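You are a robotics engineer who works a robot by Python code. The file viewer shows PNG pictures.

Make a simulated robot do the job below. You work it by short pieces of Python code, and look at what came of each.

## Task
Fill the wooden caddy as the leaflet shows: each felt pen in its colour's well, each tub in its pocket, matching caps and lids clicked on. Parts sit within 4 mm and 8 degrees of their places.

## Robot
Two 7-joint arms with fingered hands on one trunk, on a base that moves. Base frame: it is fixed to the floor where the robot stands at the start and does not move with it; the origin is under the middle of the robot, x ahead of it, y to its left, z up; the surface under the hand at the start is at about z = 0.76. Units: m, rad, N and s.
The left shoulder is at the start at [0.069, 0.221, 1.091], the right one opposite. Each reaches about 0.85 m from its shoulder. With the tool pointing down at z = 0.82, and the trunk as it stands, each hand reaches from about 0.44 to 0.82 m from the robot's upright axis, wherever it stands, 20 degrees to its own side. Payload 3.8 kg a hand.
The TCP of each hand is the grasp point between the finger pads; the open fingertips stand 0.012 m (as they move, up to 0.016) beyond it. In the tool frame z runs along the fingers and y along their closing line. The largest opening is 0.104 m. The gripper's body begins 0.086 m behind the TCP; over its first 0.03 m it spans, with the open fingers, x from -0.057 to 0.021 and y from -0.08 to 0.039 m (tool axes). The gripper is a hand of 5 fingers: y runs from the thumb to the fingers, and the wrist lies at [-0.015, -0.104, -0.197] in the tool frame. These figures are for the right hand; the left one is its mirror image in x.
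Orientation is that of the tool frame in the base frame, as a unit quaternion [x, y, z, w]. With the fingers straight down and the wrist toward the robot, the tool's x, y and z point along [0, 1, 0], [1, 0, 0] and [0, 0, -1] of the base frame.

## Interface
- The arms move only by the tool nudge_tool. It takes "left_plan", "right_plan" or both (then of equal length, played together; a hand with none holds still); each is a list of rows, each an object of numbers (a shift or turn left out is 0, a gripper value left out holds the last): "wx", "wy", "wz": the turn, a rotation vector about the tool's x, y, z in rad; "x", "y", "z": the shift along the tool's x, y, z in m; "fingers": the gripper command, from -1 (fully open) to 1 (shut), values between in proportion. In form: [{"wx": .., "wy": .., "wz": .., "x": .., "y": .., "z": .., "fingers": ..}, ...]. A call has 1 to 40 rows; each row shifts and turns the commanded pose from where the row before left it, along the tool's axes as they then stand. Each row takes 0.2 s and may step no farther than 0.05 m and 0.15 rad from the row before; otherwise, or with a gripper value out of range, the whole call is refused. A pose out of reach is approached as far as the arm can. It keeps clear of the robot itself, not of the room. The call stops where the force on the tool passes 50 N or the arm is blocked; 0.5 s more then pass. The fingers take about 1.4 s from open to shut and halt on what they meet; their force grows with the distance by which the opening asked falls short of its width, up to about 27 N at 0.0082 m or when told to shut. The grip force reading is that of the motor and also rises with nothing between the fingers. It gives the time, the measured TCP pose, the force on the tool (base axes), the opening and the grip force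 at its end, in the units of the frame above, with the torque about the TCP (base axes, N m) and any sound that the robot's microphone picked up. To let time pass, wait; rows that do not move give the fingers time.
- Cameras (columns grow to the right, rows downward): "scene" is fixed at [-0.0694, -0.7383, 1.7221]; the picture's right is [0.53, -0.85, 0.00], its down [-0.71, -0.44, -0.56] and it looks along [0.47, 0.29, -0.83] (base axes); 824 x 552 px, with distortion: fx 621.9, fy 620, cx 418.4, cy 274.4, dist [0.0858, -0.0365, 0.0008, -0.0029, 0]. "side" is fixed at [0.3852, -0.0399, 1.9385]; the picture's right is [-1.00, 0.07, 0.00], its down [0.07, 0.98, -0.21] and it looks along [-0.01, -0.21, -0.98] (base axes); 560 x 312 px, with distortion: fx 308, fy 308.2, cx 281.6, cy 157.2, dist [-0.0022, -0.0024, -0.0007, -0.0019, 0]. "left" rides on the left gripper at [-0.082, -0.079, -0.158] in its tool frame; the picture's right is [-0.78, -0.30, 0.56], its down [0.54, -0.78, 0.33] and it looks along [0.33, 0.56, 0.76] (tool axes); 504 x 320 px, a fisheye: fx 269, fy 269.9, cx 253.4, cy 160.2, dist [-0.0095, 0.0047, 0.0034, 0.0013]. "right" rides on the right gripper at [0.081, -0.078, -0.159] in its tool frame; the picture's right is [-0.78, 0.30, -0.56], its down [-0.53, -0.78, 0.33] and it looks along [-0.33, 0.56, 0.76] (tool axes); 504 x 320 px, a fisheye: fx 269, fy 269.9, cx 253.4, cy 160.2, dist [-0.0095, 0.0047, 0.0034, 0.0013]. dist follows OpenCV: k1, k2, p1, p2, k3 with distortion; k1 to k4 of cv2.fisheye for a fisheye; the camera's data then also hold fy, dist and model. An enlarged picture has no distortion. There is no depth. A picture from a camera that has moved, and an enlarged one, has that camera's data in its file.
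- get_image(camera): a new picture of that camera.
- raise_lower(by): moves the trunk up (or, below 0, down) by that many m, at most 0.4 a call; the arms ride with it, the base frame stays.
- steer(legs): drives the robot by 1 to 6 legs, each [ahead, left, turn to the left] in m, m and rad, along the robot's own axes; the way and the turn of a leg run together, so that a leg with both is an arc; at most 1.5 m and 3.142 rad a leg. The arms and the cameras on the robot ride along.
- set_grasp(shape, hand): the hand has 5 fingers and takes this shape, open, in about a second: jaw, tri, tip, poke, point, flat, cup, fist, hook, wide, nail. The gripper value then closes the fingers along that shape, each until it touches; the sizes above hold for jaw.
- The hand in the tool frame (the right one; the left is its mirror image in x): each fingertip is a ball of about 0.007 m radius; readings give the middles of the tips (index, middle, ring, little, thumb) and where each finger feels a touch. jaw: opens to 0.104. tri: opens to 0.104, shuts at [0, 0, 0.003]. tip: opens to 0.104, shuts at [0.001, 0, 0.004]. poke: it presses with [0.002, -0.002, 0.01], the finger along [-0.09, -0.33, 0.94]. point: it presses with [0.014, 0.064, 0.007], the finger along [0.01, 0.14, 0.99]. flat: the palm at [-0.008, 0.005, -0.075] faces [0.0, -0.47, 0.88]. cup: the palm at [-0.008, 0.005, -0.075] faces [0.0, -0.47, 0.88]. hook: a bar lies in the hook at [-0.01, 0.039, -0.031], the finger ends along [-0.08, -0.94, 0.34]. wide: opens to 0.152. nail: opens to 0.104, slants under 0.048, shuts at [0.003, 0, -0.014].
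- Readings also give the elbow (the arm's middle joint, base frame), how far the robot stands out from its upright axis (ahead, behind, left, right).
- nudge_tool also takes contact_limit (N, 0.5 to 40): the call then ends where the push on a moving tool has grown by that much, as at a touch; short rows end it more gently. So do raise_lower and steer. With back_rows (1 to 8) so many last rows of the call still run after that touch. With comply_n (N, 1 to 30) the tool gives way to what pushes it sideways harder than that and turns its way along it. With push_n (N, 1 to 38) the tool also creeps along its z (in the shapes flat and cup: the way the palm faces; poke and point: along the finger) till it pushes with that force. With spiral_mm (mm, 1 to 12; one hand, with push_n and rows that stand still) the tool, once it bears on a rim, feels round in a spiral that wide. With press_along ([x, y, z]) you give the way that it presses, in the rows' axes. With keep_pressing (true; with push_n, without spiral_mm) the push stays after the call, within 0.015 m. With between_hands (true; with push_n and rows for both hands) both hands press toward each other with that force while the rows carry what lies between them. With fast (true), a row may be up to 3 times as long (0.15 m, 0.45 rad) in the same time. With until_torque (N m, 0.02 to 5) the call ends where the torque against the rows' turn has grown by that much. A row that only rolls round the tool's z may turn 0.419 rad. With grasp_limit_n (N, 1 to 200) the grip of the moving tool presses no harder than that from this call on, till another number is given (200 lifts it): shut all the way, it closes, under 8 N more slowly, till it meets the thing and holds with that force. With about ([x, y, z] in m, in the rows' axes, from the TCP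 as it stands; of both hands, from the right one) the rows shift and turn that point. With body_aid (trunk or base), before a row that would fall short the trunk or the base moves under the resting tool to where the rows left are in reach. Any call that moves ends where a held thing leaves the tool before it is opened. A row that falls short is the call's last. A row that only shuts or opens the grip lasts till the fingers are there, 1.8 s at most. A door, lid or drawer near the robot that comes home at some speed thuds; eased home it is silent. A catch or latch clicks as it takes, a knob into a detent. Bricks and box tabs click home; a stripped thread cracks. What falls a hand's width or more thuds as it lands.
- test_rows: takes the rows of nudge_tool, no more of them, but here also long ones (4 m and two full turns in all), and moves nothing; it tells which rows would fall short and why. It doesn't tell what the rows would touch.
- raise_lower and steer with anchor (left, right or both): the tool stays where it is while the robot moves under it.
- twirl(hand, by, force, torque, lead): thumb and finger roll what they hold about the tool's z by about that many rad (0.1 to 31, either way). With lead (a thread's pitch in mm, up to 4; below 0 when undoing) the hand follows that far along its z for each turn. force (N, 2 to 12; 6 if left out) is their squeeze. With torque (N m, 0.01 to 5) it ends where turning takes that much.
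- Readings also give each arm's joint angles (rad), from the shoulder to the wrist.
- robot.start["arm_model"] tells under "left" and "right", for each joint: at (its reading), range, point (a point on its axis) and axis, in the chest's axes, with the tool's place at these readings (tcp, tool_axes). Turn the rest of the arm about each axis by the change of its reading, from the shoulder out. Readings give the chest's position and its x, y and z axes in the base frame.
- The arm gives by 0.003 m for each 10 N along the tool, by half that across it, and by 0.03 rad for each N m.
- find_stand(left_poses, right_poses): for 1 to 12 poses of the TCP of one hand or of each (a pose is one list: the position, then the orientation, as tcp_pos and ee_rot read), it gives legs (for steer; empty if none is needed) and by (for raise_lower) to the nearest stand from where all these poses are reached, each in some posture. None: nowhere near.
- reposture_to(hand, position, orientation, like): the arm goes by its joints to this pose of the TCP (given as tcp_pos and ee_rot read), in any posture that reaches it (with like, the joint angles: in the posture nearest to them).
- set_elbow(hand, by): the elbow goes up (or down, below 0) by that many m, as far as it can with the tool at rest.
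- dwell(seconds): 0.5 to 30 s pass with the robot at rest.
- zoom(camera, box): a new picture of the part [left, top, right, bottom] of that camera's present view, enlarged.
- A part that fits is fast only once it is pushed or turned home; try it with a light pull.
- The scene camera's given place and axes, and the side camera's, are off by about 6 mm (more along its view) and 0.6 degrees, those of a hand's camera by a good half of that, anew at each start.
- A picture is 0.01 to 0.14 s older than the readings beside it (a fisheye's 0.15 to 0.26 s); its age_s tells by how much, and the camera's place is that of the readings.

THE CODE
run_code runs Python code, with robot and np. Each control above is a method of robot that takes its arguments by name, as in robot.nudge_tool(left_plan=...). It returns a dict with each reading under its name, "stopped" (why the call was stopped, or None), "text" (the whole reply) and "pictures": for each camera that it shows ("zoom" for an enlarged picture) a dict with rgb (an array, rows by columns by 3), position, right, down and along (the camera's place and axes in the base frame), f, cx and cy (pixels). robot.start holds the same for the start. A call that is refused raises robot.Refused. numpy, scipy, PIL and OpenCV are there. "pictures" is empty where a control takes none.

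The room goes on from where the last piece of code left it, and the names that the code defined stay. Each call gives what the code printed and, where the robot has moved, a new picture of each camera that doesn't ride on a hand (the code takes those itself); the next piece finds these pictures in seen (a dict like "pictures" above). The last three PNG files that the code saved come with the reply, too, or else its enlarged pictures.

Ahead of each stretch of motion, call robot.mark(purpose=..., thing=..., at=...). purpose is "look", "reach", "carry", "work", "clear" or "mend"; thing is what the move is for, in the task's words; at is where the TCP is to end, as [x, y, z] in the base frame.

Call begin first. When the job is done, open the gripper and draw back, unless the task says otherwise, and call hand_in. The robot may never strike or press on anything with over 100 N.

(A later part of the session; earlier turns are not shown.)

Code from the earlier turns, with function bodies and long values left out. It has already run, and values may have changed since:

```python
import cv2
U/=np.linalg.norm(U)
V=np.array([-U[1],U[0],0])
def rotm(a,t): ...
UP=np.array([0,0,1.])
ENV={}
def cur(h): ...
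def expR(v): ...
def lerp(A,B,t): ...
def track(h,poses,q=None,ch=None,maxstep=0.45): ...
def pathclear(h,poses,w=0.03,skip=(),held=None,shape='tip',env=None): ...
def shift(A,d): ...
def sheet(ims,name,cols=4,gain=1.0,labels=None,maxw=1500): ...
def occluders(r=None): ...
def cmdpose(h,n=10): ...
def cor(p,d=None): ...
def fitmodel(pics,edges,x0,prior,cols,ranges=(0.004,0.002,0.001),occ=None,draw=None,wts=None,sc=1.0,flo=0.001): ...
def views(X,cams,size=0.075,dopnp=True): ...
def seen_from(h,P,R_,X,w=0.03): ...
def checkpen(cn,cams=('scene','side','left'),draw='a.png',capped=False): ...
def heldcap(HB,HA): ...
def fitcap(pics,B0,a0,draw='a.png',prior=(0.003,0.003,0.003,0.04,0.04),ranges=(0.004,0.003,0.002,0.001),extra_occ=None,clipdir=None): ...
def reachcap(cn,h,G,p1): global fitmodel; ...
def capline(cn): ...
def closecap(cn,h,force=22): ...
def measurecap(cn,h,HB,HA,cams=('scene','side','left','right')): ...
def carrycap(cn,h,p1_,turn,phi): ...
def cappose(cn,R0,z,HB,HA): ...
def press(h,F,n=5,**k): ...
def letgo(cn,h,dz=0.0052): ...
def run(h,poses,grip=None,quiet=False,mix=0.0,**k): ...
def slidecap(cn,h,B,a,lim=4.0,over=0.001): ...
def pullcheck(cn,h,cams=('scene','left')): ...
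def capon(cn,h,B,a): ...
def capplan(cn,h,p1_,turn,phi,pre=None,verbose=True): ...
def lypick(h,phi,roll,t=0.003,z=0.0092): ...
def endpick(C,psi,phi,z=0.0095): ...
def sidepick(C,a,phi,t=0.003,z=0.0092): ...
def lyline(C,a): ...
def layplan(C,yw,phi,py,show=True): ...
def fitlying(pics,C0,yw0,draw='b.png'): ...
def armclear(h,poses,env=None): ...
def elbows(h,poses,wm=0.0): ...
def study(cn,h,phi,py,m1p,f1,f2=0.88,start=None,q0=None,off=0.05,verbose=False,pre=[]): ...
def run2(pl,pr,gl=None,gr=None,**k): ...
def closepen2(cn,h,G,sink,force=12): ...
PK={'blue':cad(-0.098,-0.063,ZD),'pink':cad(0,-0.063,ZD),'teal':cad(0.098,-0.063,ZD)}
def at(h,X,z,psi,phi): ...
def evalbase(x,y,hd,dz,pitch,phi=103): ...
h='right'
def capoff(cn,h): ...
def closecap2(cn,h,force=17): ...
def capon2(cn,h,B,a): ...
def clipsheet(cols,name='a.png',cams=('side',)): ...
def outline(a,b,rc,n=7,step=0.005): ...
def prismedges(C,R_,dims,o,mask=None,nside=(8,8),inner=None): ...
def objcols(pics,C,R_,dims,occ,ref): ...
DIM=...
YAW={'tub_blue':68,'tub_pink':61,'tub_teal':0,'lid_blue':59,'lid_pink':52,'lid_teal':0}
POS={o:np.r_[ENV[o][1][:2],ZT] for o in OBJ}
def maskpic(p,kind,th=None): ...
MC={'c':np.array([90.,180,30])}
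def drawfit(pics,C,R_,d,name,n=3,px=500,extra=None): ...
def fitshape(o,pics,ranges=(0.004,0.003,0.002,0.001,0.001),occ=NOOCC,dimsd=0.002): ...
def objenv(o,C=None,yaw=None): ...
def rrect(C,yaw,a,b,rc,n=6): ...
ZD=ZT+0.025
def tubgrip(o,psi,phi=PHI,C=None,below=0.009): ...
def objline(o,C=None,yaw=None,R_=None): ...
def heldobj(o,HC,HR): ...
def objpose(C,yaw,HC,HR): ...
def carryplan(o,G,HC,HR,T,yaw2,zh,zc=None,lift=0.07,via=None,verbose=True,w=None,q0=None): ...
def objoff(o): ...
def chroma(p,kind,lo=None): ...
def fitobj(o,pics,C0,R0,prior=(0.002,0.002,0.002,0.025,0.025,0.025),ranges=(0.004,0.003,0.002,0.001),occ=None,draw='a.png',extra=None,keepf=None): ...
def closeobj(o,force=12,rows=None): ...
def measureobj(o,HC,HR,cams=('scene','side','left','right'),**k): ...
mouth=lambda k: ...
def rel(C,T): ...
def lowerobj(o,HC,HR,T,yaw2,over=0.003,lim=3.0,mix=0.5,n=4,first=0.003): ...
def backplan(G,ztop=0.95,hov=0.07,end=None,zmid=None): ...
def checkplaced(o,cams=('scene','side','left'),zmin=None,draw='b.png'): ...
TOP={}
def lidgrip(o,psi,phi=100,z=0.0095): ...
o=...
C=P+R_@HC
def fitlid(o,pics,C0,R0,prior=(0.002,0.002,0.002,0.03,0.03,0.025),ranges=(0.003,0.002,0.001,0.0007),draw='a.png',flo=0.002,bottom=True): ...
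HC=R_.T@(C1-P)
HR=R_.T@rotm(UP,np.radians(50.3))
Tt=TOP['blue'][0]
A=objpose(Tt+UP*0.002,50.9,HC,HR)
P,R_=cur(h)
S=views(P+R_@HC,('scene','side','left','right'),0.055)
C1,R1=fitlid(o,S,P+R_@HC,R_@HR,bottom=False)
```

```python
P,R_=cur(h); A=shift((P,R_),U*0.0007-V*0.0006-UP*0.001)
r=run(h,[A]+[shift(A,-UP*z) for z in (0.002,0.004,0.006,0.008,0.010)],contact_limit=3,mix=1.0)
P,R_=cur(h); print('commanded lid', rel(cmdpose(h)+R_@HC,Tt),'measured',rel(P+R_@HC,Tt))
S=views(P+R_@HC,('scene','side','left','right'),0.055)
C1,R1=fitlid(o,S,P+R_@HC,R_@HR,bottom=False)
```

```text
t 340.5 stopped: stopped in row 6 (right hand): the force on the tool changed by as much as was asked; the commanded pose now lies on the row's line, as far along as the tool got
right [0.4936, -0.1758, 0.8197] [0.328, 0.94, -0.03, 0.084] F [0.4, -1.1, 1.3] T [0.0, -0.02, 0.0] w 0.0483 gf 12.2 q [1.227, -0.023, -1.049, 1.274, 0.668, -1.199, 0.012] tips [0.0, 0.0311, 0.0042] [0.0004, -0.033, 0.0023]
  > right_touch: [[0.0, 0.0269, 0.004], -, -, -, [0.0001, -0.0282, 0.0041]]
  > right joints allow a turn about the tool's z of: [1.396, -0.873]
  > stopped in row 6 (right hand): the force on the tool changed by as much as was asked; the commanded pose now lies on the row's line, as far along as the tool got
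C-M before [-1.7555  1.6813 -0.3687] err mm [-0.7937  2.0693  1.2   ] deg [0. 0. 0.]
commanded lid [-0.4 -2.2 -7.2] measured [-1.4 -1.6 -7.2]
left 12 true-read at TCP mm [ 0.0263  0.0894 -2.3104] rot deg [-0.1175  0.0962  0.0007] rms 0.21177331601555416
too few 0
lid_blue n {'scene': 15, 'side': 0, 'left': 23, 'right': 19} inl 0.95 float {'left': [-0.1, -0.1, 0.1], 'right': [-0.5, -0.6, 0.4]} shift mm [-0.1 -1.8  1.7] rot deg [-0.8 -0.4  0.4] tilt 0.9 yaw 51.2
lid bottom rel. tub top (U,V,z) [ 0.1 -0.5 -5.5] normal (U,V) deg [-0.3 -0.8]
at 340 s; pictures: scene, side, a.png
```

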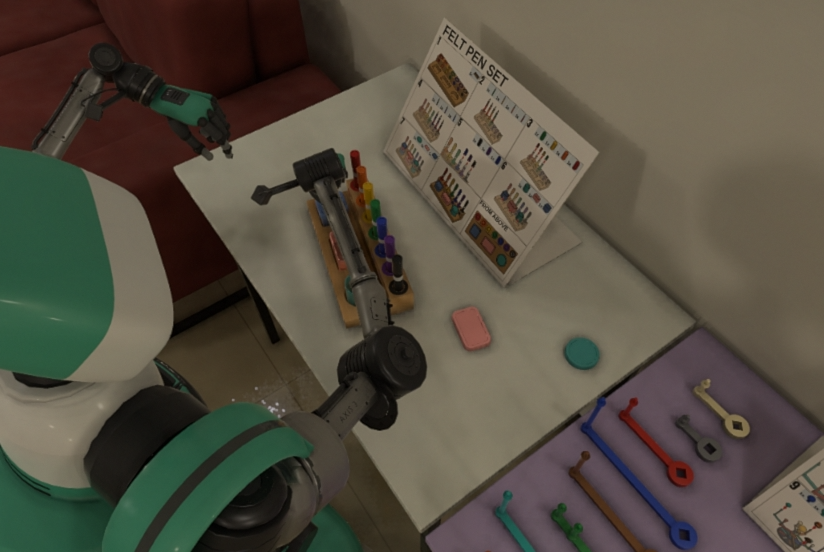

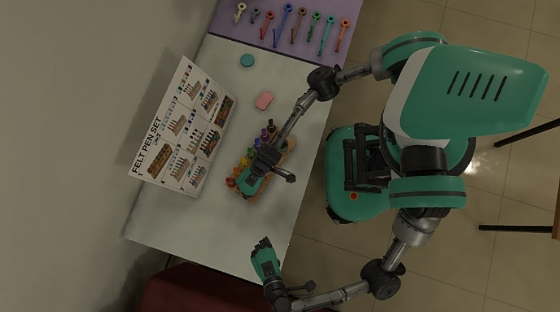

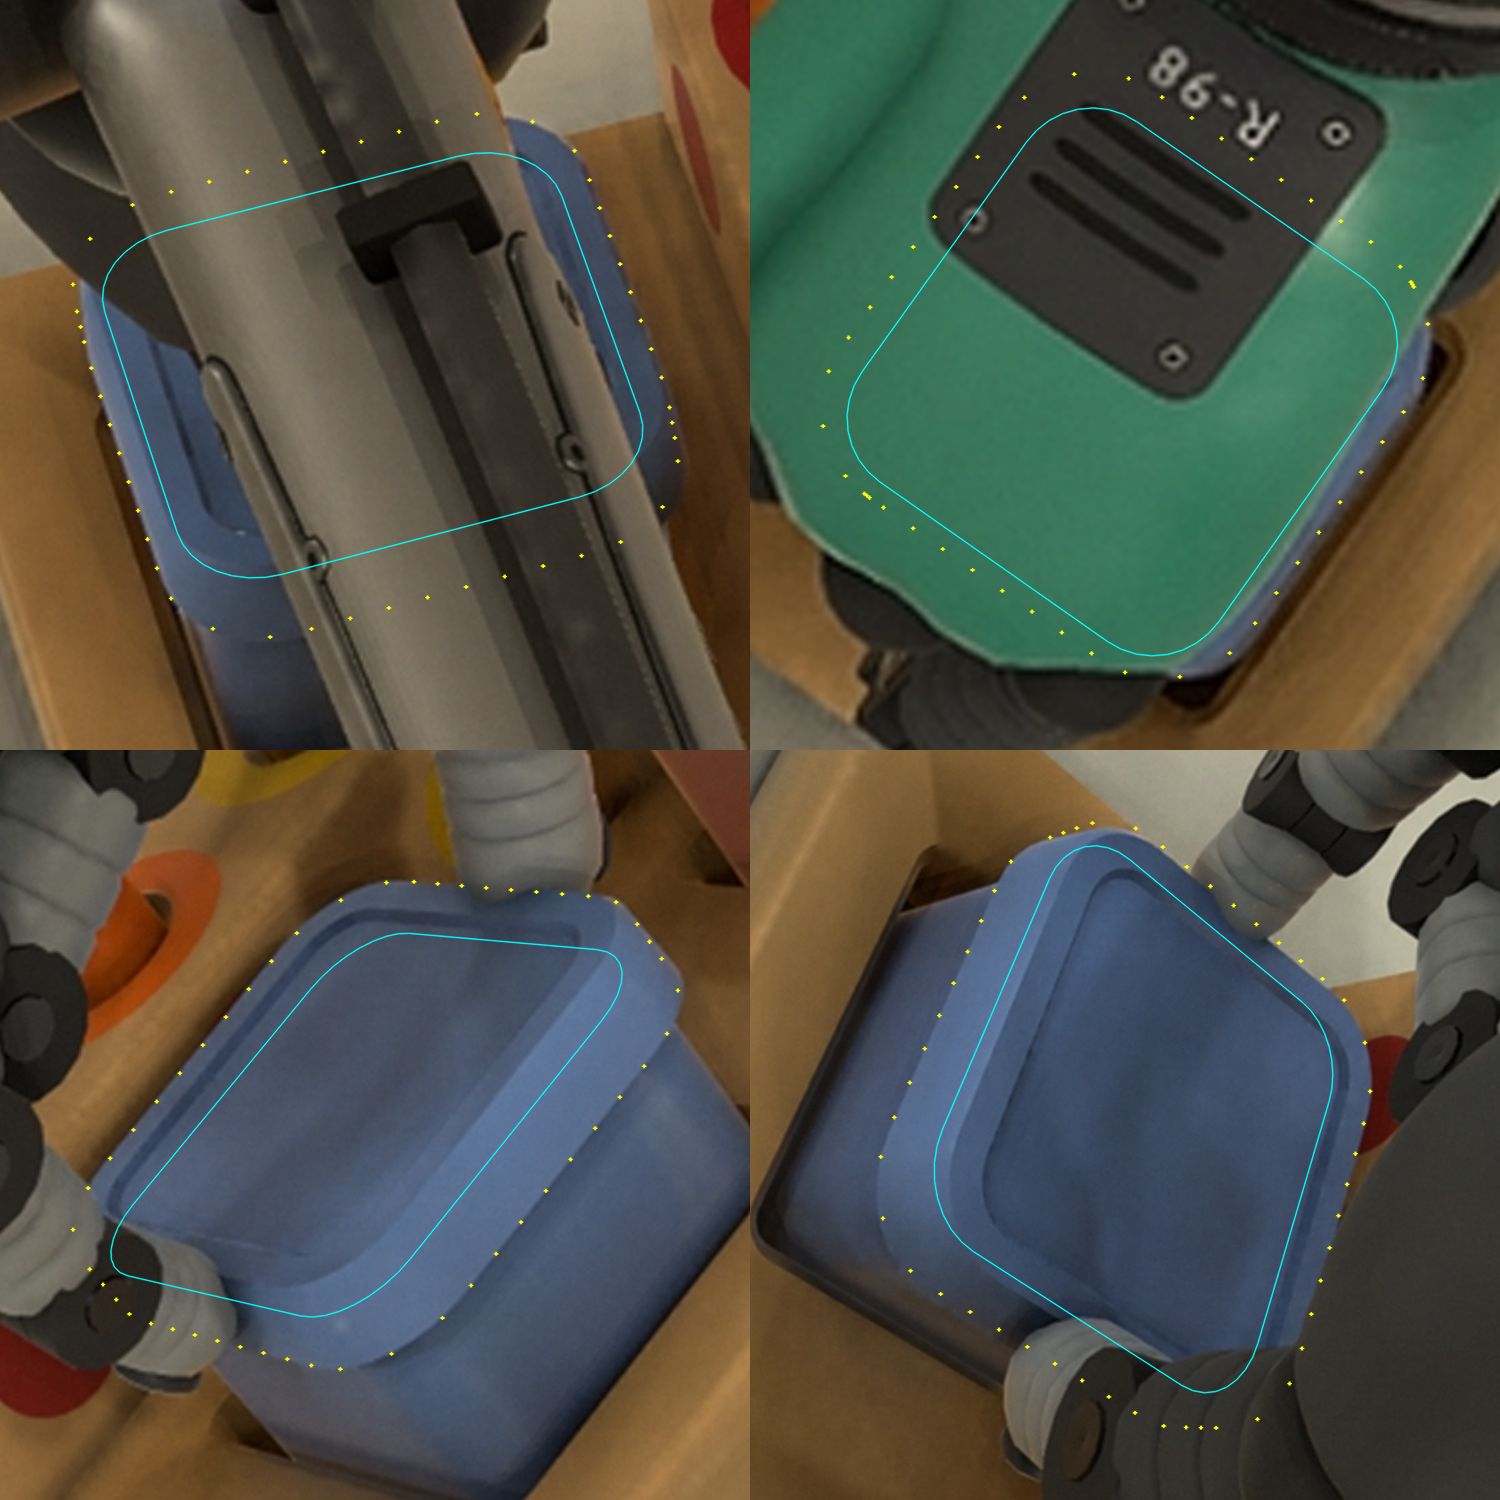

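```python
robot.mark(purpose='work',thing='blue lid',at=[float(x) for x in cur(h)[0]-UP*0.002])
HC=R_.T@(C1-P); P0=P.copy()
r=press(h,12,n=6,grasp_limit_n=18)
P,R_=cur(h)
S=views(P+R_@HC,('scene','side','left','right'),0.055)
C1,R1=fitlid(o,S,P+R_@HC,R_@HR,bottom=False)
```

```text
t 342.0 stopped: None
right [0.493, -0.1755, 0.8178] [0.327, 0.941, -0.027, 0.085] F [-0.4, -0.7, 10.3] T [0.01, -0.01, 0.04] w 0.0473 gf 17.7 q [1.222, -0.024, -1.051, 1.271, 0.661, -1.189, 0.01] tips [-0.0001, 0.0295, 0.0042] [-0.0016, -0.0332, 0.0037]
  > left_mean force: [0.28, 0.06, -0.13]
  > right_mean force: [-0.26, -0.59, 8.68]
  > right_touch: [[0.0004, 0.0269, 0.0042], -, -, -, [-0.0003, -0.0275, 0.0048]]
  > right joints allow a turn about the tool's z of: [1.396, -0.873]
  > heard: snap
moved mm [-0.6  0.3 -1.9]
left 13 true-read at TCP mm [-1.7521  0.0775 -1.1434] rot deg [-0.1478  0.1302 -0.1152] rms 0.17552697776359308
too few 0
lid_blue n {'scene': 15, 'side': 0, 'left': 21, 'right': 16} inl 1.00 float {'left': [0.1, 0.0, 0.1], 'right': [-0.3, -0.3, 0.5]} shift mm [ 0.6 -0.2  0.8] rot deg [-0.5 -0.2  2.1] tilt 0.4 yaw 53.1
lid bottom rel. tub top (U,V,z) [-0.  -0.6 -6.6] normal (U,V) deg [ 0.1 -0.4]
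at 342 s; pictures: scene, side, a.png
```

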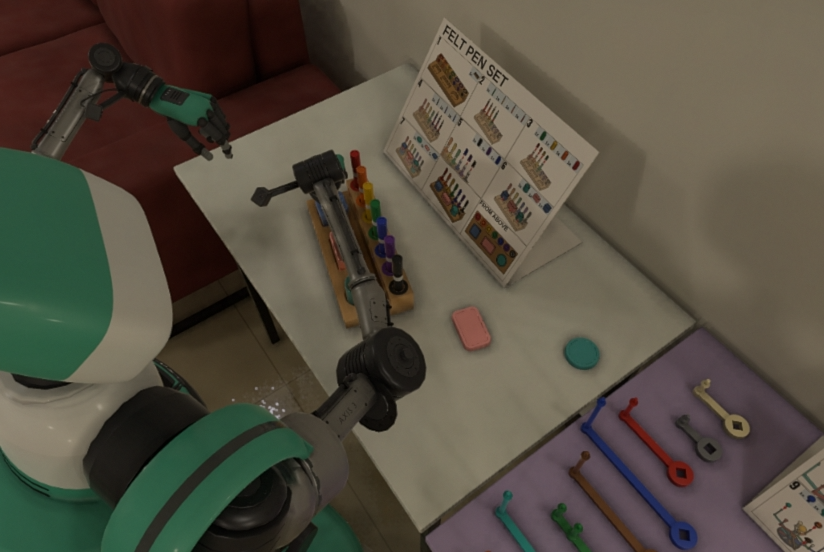

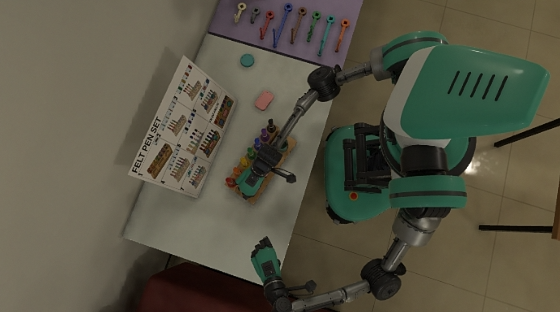

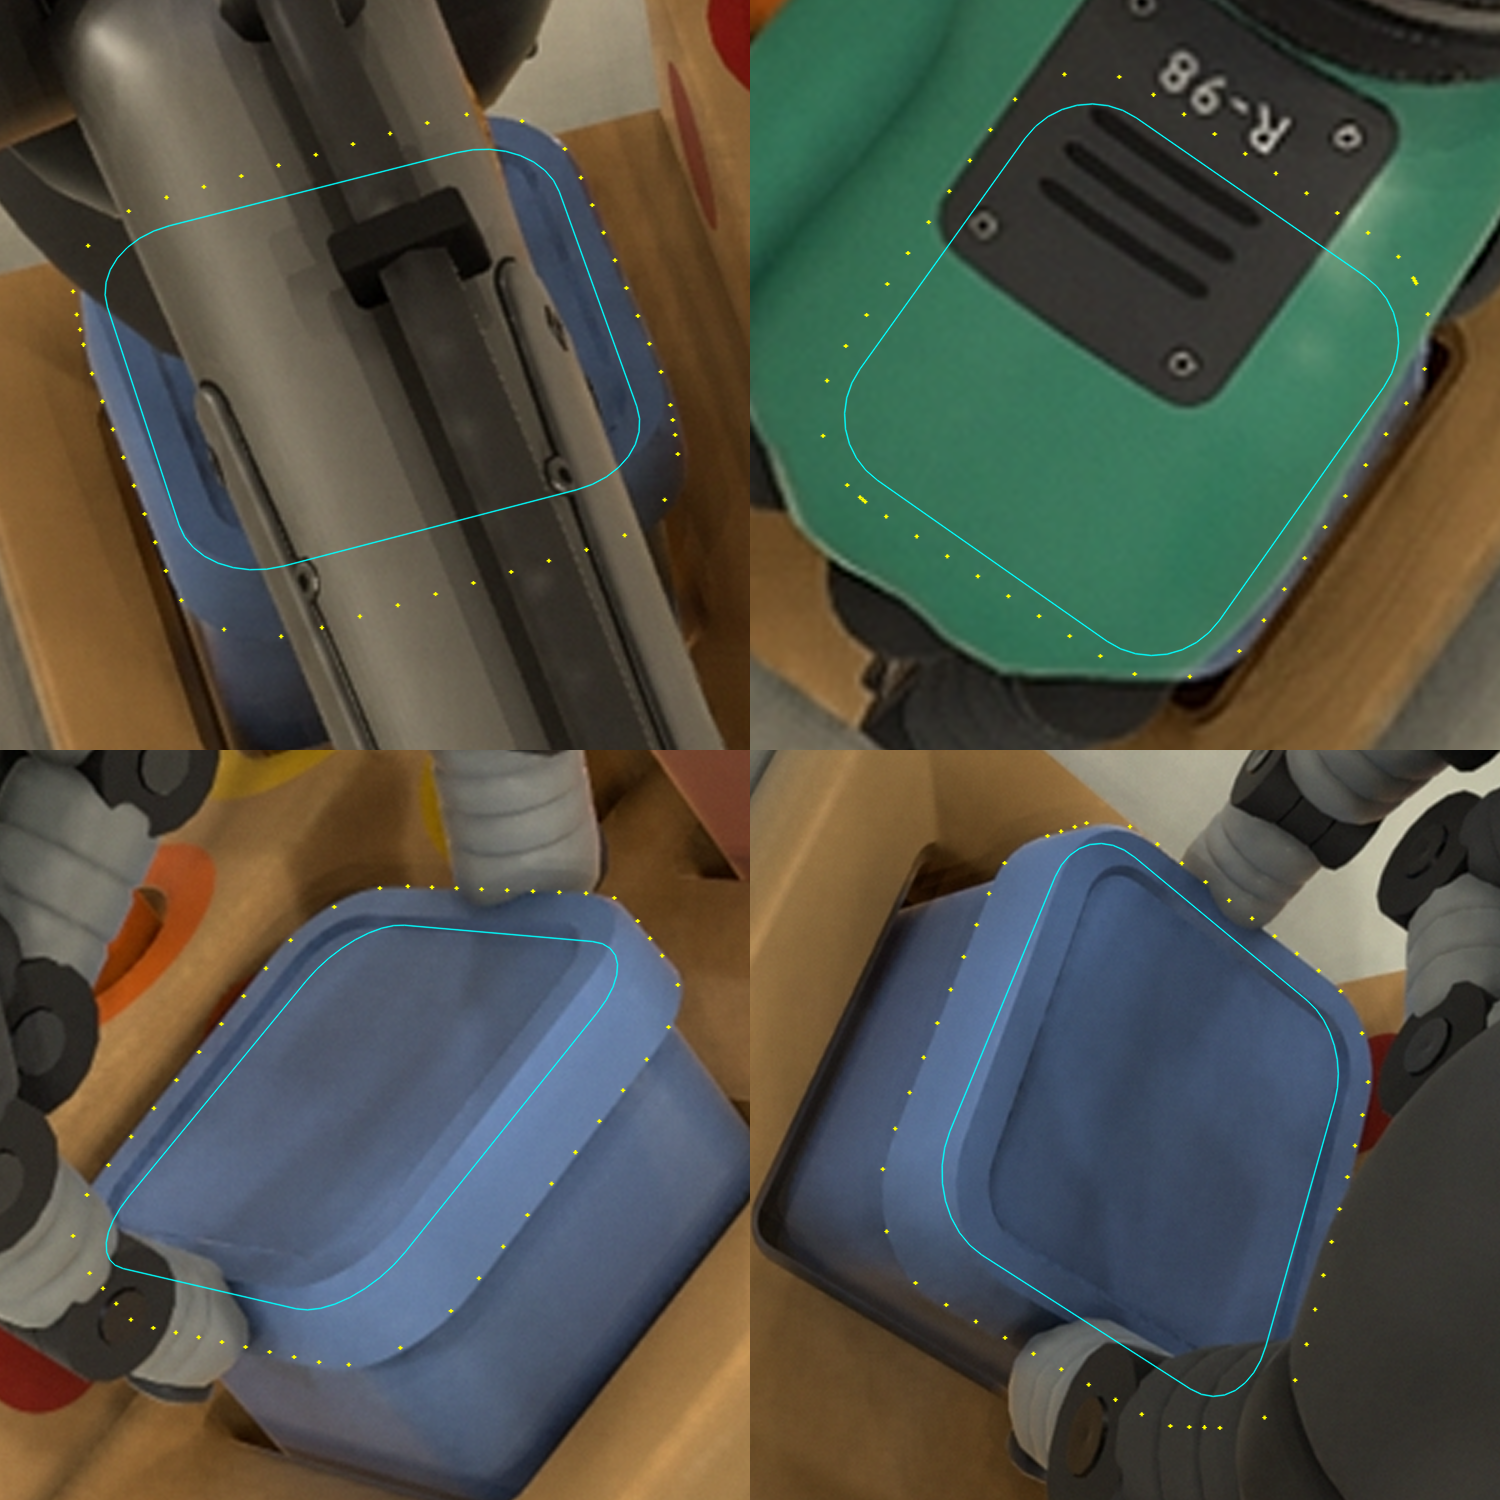

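```python
HC=R_.T@(C1-P); Pseat=cur(h)
r=run(h,[shift(Pseat,UP*z) for z in (0.003,0.007,0.011,0.011)],mix=1.0,grasp_limit_n=12)
P,R_=cur(h)
S=views(P+R_@HC,('scene','side','left','right'),0.06)
C1,R1=fitlid(o,S,P+R_@HC,R_@HR,bottom=False)
```

```text
t 343.2 stopped: None
right [0.4943, -0.1764, 0.8231] [0.327, 0.941, -0.03, 0.084] F [0.6, 0.3, -0.2] T [0.05, -0.03, -0.03] w 0.0474 gf 12.5 q [1.229, -0.023, -1.044, 1.278, 0.67, -1.204, 0.01] tips [-0.001, 0.0309, 0.0037] [0.0, -0.0318, 0.0034]
  > right_touch: [[0.0, 0.0272, 0.0054], -, -, -, [-0.0002, -0.0274, 0.0037]]
  > right joints allow a turn about the tool's z of: [1.571, -0.873]
C-M before [ 0.1059 -0.1799 -5.6651] err mm [ 1.3 -0.9 -5.7] deg [-0.2859  0.2202 -0.0323]
left 12 true-read at TCP mm [-0.6057 -0.9965 -0.6012] rot deg [-0.1208  0.0455 -0.0897] rms 0.19052132801785007
too few 0
lid_blue n {'scene': 16, 'side': 0, 'left': 22, 'right': 22} inl 0.97 float {'left': [0.3, 0.1, 0.0], 'right': [0.1, -0.6, -0.1]} shift mm [-1.2  0.5 -2.4] rot deg [ 1.   0.4 -0.6] tilt 1.1 yaw 50.4
lid bottom rel. tub top (U,V,z) [ 0.3 -0.2 -3.7] normal (U,V) deg [0.6 1. ]
at 343 s; pictures: scene, side, a.png
```

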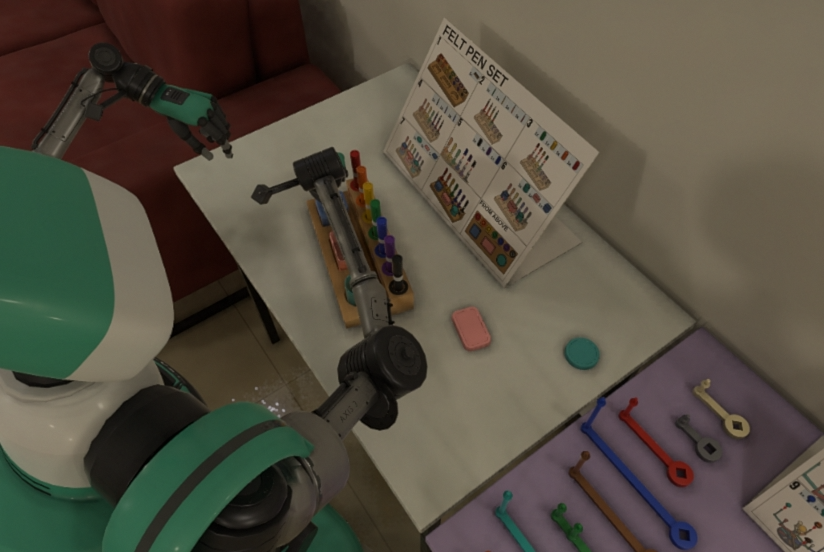

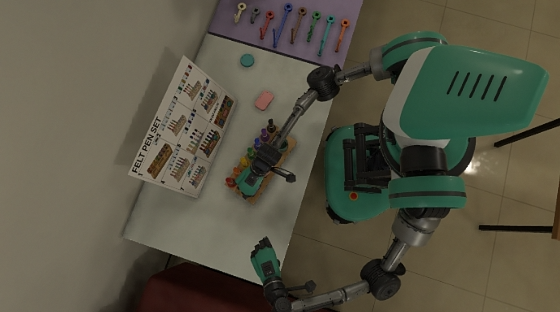

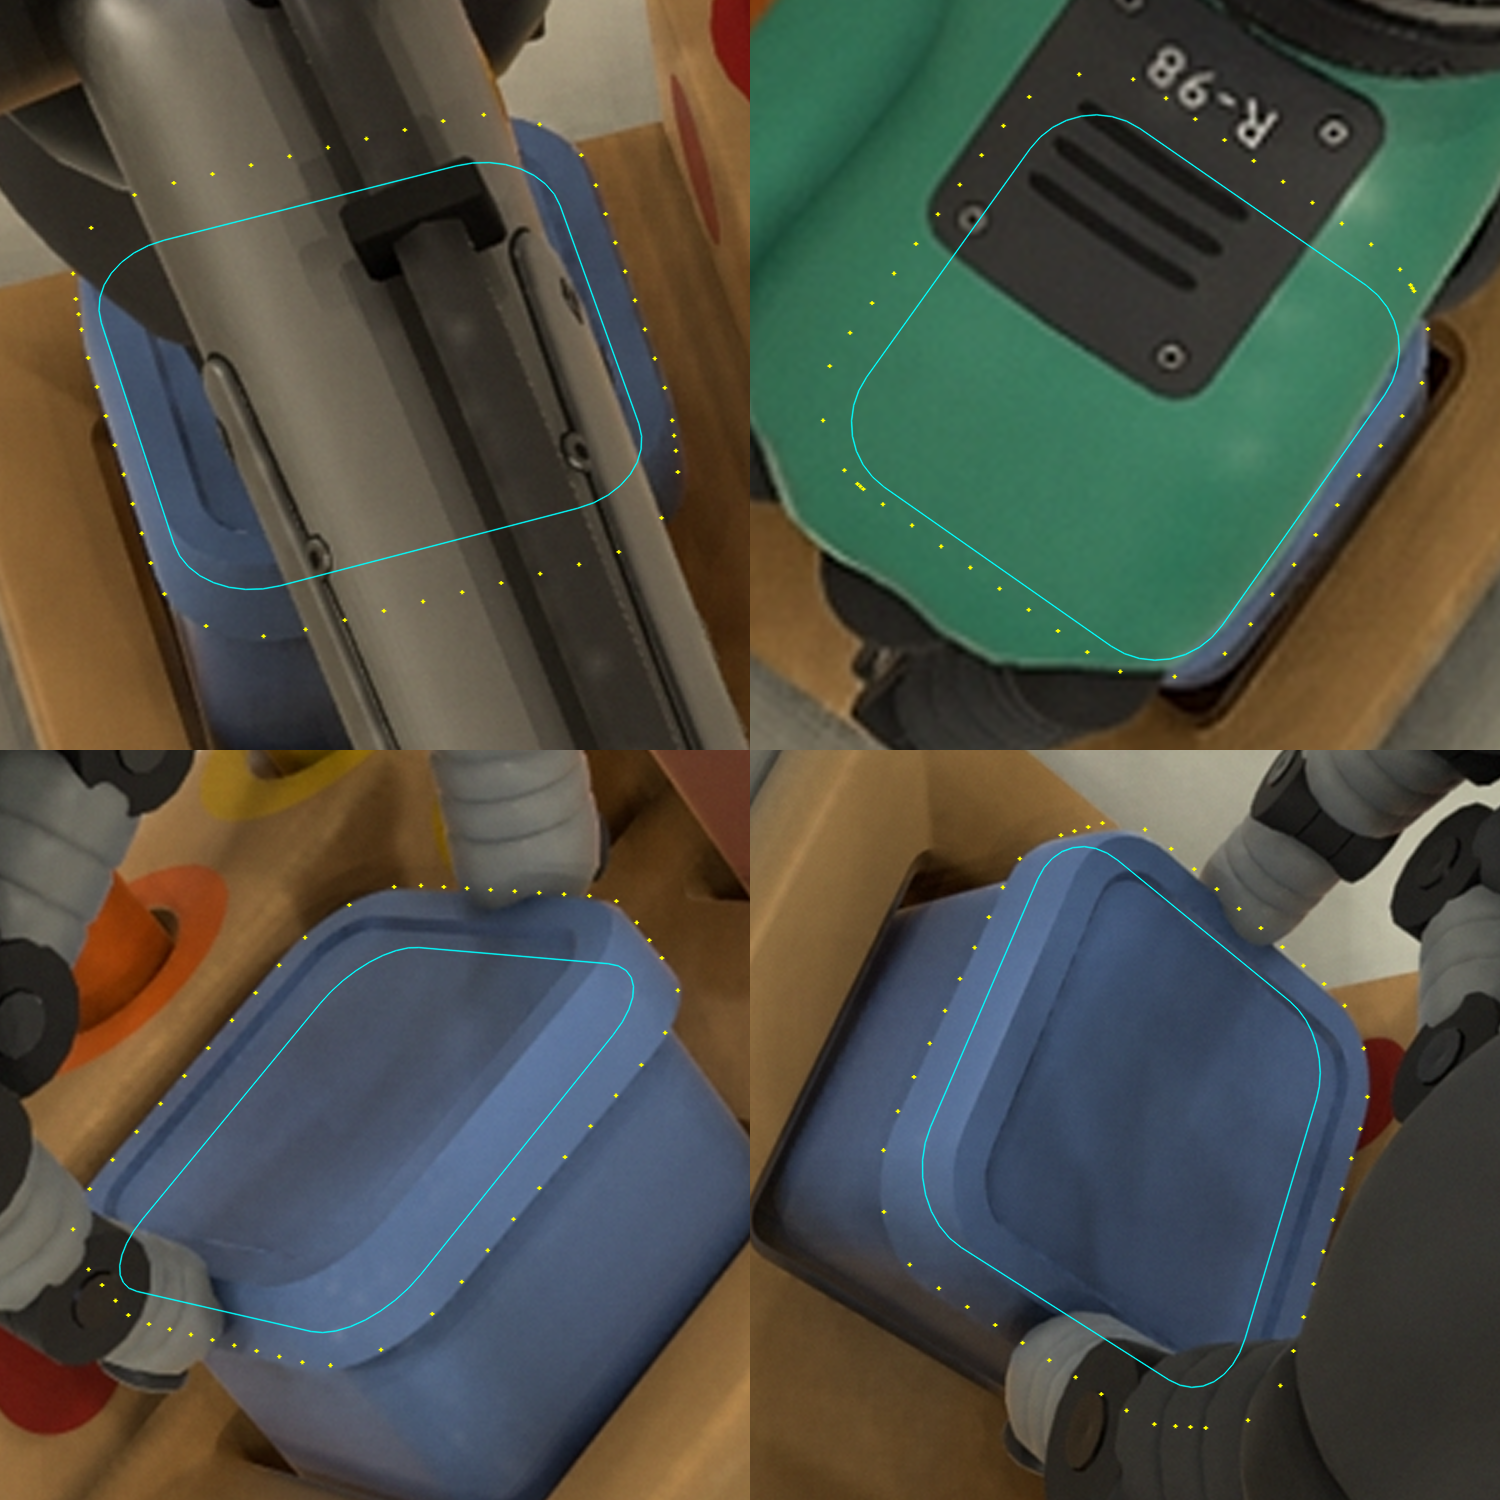

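```python
A=cur(h)
r=run(h,[shift(A,UP*z) for z in (0.0035,0.007,0.007,0.007)],mix=1.0)
P,R_=cur(h)
S=views(P+R_@HC,('scene','side','left','right'),0.06)
C1,R1=fitlid(o,S,P+R_@HC,R_@HR,bottom=False)
```

```text
t 344.0 stopped: None
right [0.4943, -0.1774, 0.8295] [0.327, 0.941, -0.03, 0.083] F [0.6, 0.0, -0.8] T [0.03, -0.02, 0.0] w 0.0472 gf 12.4 q [1.239, -0.024, -1.037, 1.283, 0.675, -1.22, 0.01] tips [-0.001, 0.0309, 0.0037] [0.0, -0.0318, 0.0034]
  > left_mean force: [-0.12, 0.23, 0.23]
  > right_mean force: [0.81, 0.18, -0.46]
  > right_touch: [[0.0, 0.0275, 0.0047], -, -, -, [-0.0004, -0.0268, 0.0037]]
  > right joints allow a turn about the tool's z of: [1.571, -0.873]
C-M before [-1.3148  0.2567 -0.1997] err mm [ 0.  -1.  -0.6] deg [ 0.0375  0.1078 -0.0034]
left 12 true-read at TCP mm [-0.5923 -0.9619 -0.7535] rot deg [-0.1122  0.0557 -0.0873] rms 0.18958080728685678
too few 0
lid_blue n {'scene': 16, 'side': 0, 'left': 22, 'right': 23} inl 1.00 float {'left': [0.3, 0.1, 0.1], 'right': [-0.6, 0.3, 0.4]} shift mm [-1.2  1.3 -1.8] rot deg [ 0.6  0.8 -1.5] tilt 1.1 yaw 49.4
lid bottom rel. tub top (U,V,z) [ 0.5 -0.1  3.2] normal (U,V) deg [-0.   1.1]
at 344 s; pictures: scene, side, a.png
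```

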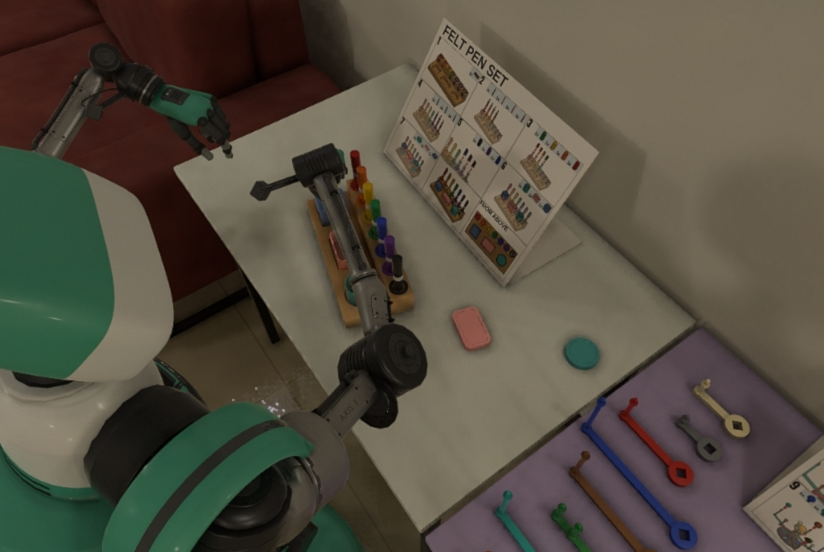

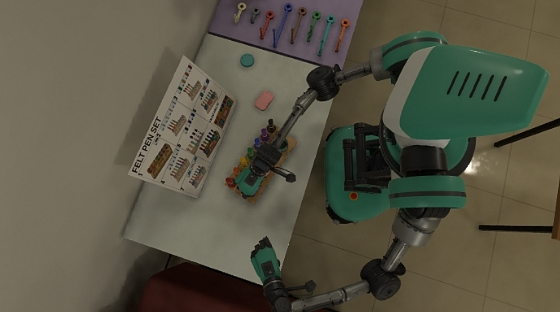

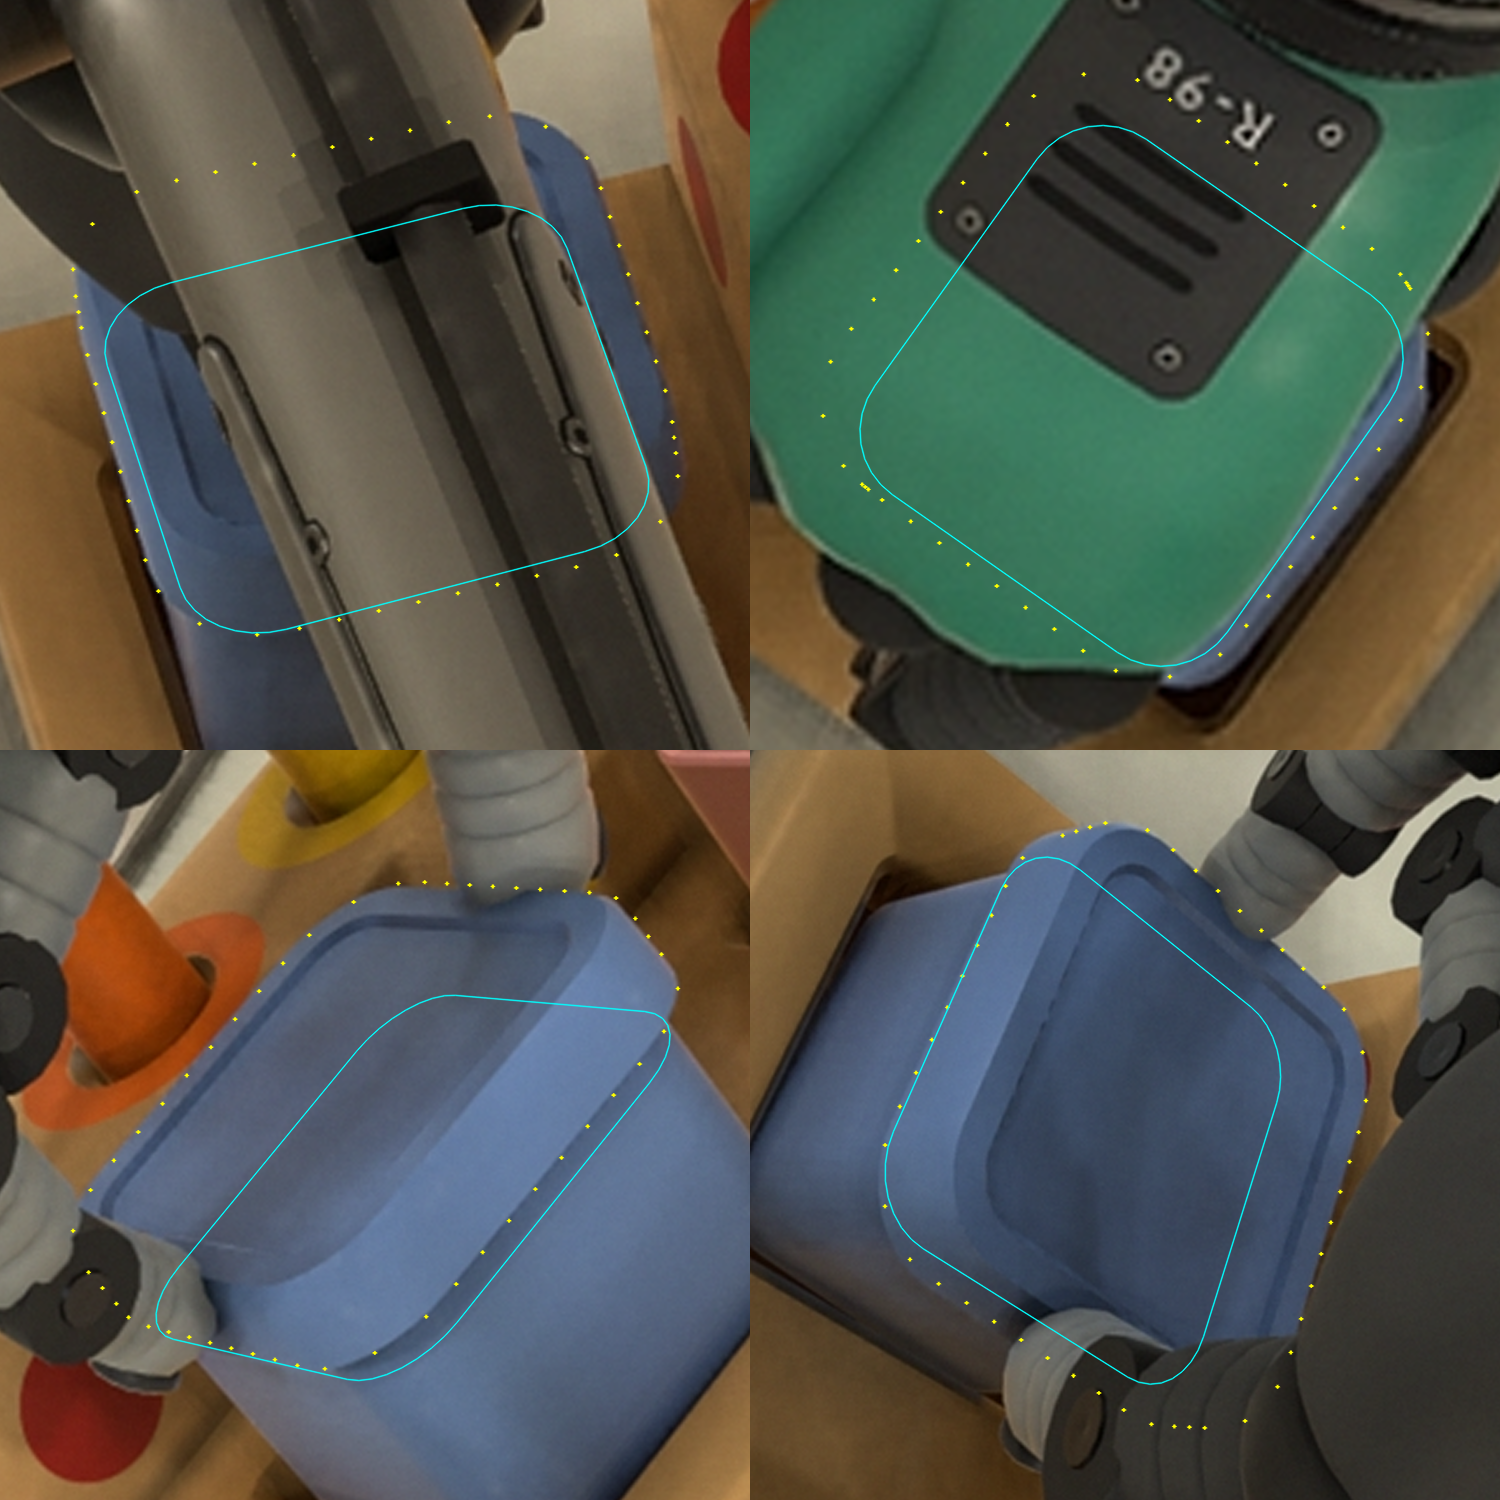

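```python
A=cur(h); B=(A[0]-U*0.0006-V*0.0002,rotm(UP,np.radians(1.2))@A[1])
robot.mark(purpose='carry',thing='blue tub with its lid',at=[float(x) for x in B[0]-UP*0.011])
r=run(h,[lerp(A,shift(B,-UP*0.004),1)]+[shift(B,-UP*z) for z in (0.008,0.011,0.014)],contact_limit=3,mix=1.0)
P,R_=cur(h)
S=views(P+R_@HC,('scene','side','left','right'),0.06)
C1,R1=fitlid(o,S,P+R_@HC,R_@HR,bottom=False)
print({k:np.round([(PK[k]-PK['pink'])@U,(PK[k]-PK['pink'])@V],4) for k in PK}); print(list(ENV))
```

```text
t 345.6 stopped: stopped in row 4 (right hand): the force on the tool changed by as much as was asked; the commanded pose now lies on the row's line, as far along as the tool got
right [0.4947, -0.1759, 0.8184] [0.316, 0.945, -0.029, 0.084] F [0.1, 0.5, 1.4] T [0.08, 0.01, 0.0] w 0.0476 gf 12.2 q [1.223, -0.026, -1.042, 1.267, 0.681, -1.194, -0.019] tips [-0.001, 0.0309, 0.0037] [-0.0018, -0.0326, 0.0022]
  > right_touch: [[-0.0009, 0.0273, 0.0032], -, -, -, [-0.0012, -0.0269, 0.0031]]
  > right joints allow a turn about the tool's z of: [1.571, -0.873]
  > stopped in row 4 (right hand): the force on the tool changed by as much as was asked; the commanded pose now lies on the row's line, as far along as the tool got
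C-M before [-1.3891  1.3163  0.2798] err mm [0.1797 0.9071 2.9   ] deg [-0.0198 -0.0696  0.1483]
left 12 true-read at TCP mm [-0.3714 -0.8298 -1.0179] rot deg [-0.1058  0.0722 -0.07  ] rms 0.19574233317213094
too few 0
lid_blue n {'scene': 16, 'side': 0, 'left': 22, 'right': 18} inl 0.98 float {'left': [0.5, 0.1, 0.1], 'right': [0.5, -0.9, 1.6]} shift mm [-1.2  0.6 -0.8] rot deg [-0.5 -0.4 -0.4] tilt 0.6 yaw 51.9
lid bottom rel. tub top (U,V,z) [-0.5 -0.2 -6.8] normal (U,V) deg [-0.1 -0.5]
{'blue': array([-0.098,  0.   ]), 'pink': array([0., 0.]), 'teal': array([0.098, 0.   ])}
['deck', 'bar', 'leaf', 'wall', 'pen_red', 'pen_orange', 'pen_yellow', 'pen_green', 'pen_blue', 'pen_purple', 'pen_black', 'tub_blue', 'tub_pink', 'tub_teal', 'lid_blue', 'lid_pink', 'lid_teal', 'other']
at 346 s; pictures: scene, side, a.png
```

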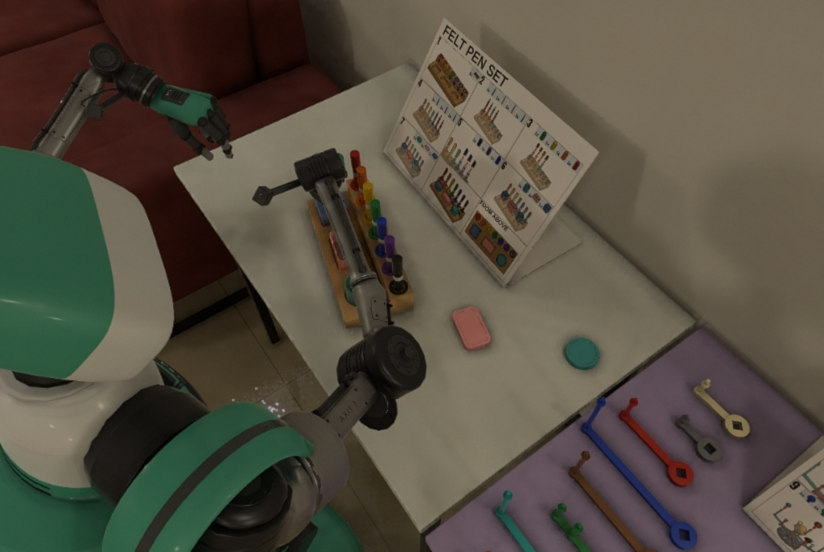

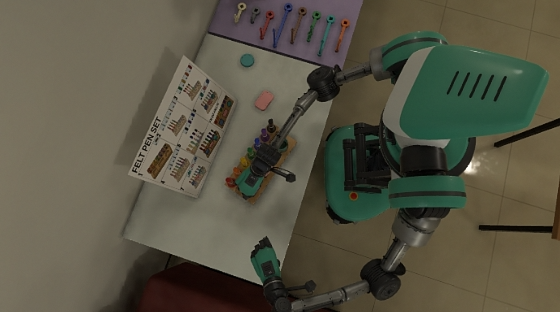

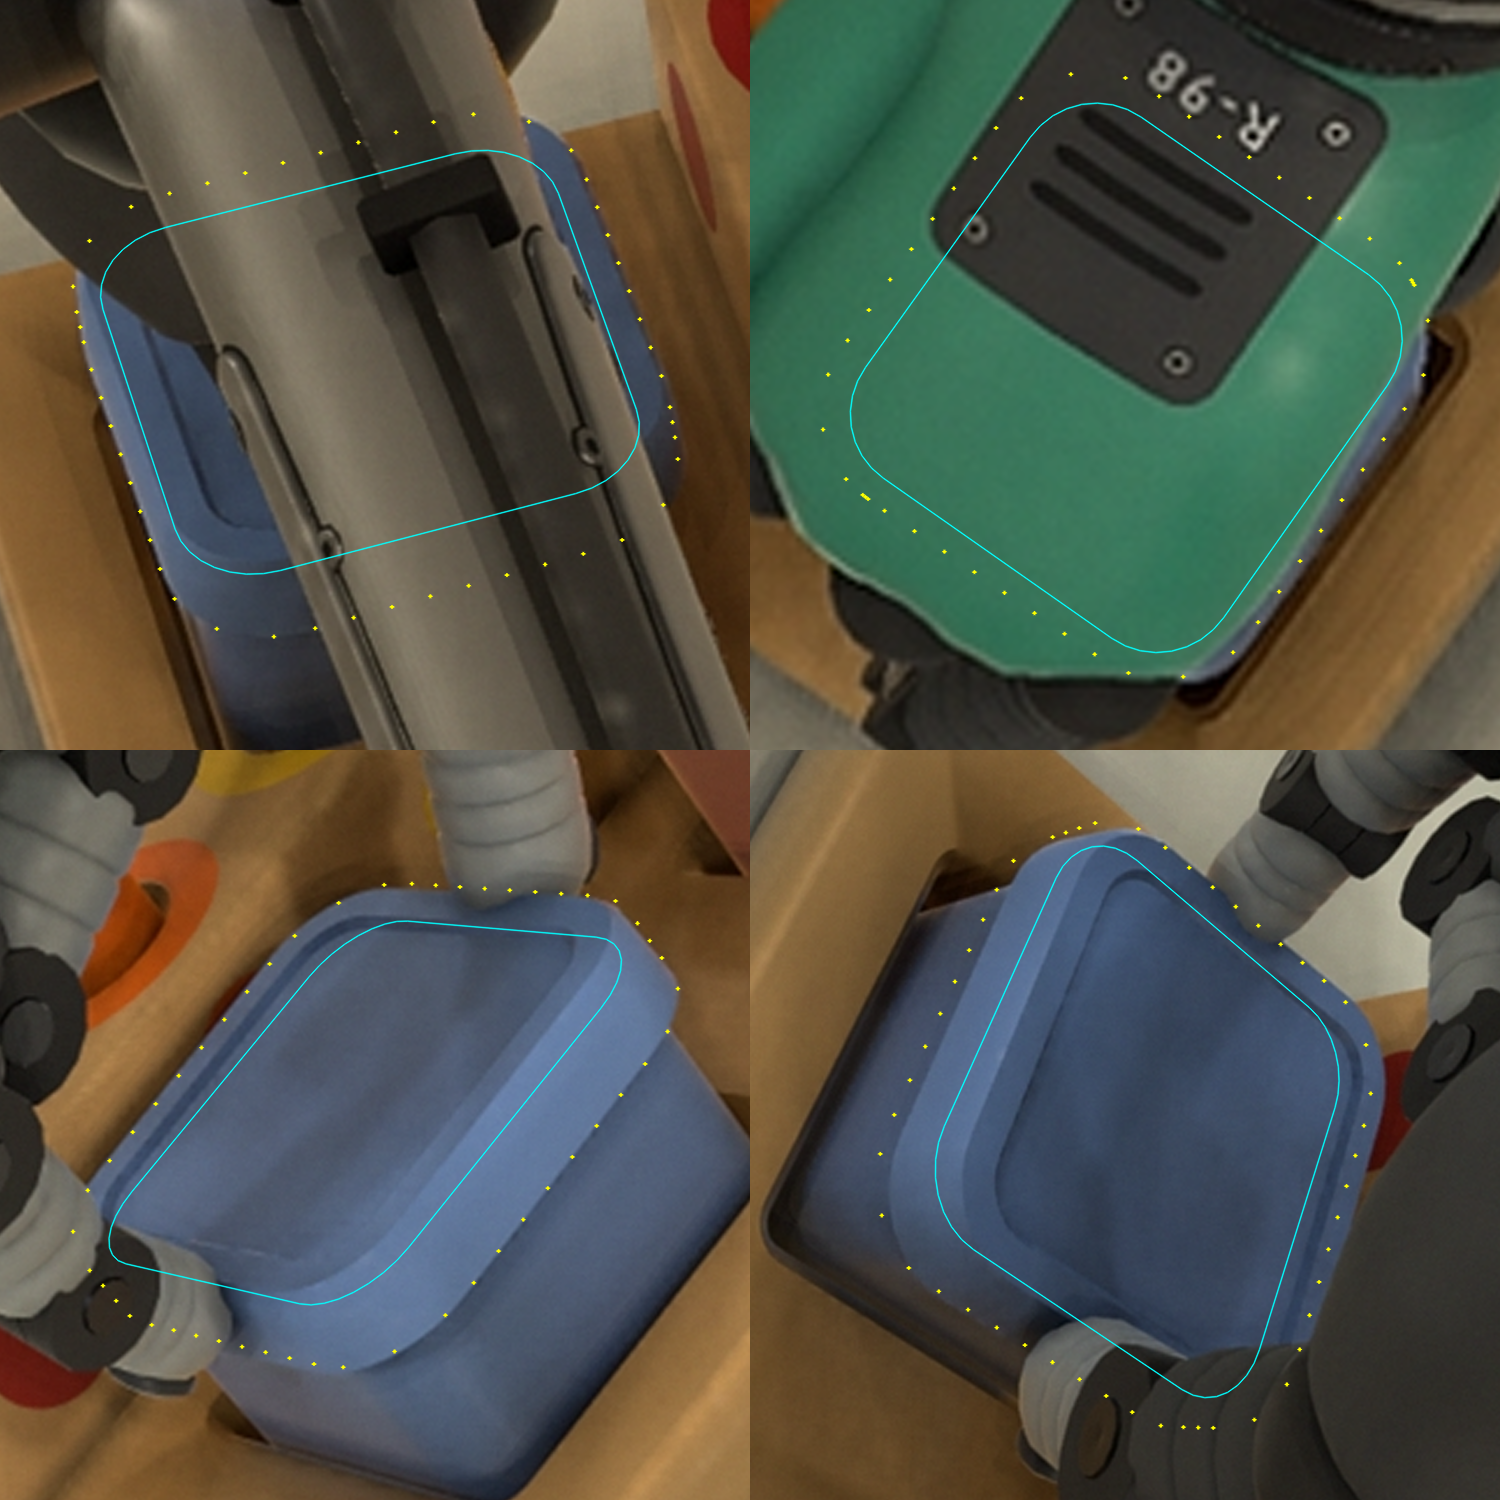

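```python
POS['lid_blue']=C1.copy(); YAW['lid_blue']=51.9; ENV['lid_blue']=objenv('lid_blue')
o2='lid_pink'
S=views(POS[o2]+UP*0.005,('scene','side'),0.07)
Cp,Rp=fitobj(o2,S,POS[o2],rotm(UP,np.radians(YAW[o2])),prior=(0.002,0.002,1e-4,1e-4,1e-4,0.03))
print(POS[o2],Cp,YAW[o2])
G2=lidgrip(o2,YAW[o2],100)
Hh=shift(G2,UP*0.008)
for name,p in [('over',backplan(G2,end=Hh))]:
    q,m=track('right',p); print(name,len(p),np.round(m,2) if q is not None else ('none',m))
    ws=np.interp(np.arange(len(p)),[0,3,8],[0.066,0.066,0.092])
    print([pathclear('right',[pp],w_,skip=())[0] for pp,w_ in zip(p,ws)])
    for pp in p: print(np.round(pp[0],3))
```

```text
lid_pink n {'scene': 50, 'side': 50} inl 1.00 float {} shift mm [ 0.1 -0.1 -0.2] rot deg [ 0.  -0.   0.1] tilt 0.0 yaw 51.6
[ 0.4247 -0.5284  0.7604] [ 0.4248 -0.5285  0.7603] 51.58800771885293
over 16 [0.38 0.37 0.36 0.39 0.49 0.52 0.51 0.52 0.55 0.59 0.6  0.58 0.58 0.6  0.63 0.64]
[(6, 'lid_blue'), (16, 'pen_red'), (42, 'pen_red'), (51, 'pen_yellow'), (45, 'pen_green'), (38, 'pen_blue'), (30, 'pen_yellow'), (19, 'pen_green'), (17, 'pen_blue'), (26, 'pen_blue'), (33, 'pen_purple'), (41, 'pen_black'), (62, 'pen_black'), (40, 'lid_pink'), (14, 'lid_pink'), (7, 'lid_pink')]
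[ 0.494 -0.175  0.828]
[ 0.492 -0.173  0.857]
[ 0.488 -0.171  0.896]
[ 0.483 -0.188  0.929]
[ 0.476 -0.223  0.942]
[ 0.47  -0.261  0.947]
[ 0.463 -0.3    0.946]
[ 0.457 -0.337  0.938]
[ 0.451 -0.373  0.924]
[ 0.445 -0.407  0.907]
[ 0.439 -0.441  0.889]
[ 0.434 -0.475  0.871]
[ 0.428 -0.508  0.851]
[ 0.425 -0.528  0.82 ]
[ 0.425 -0.528  0.791]
[ 0.425 -0.528  0.781]
at 346 s; pictures: a.png
```

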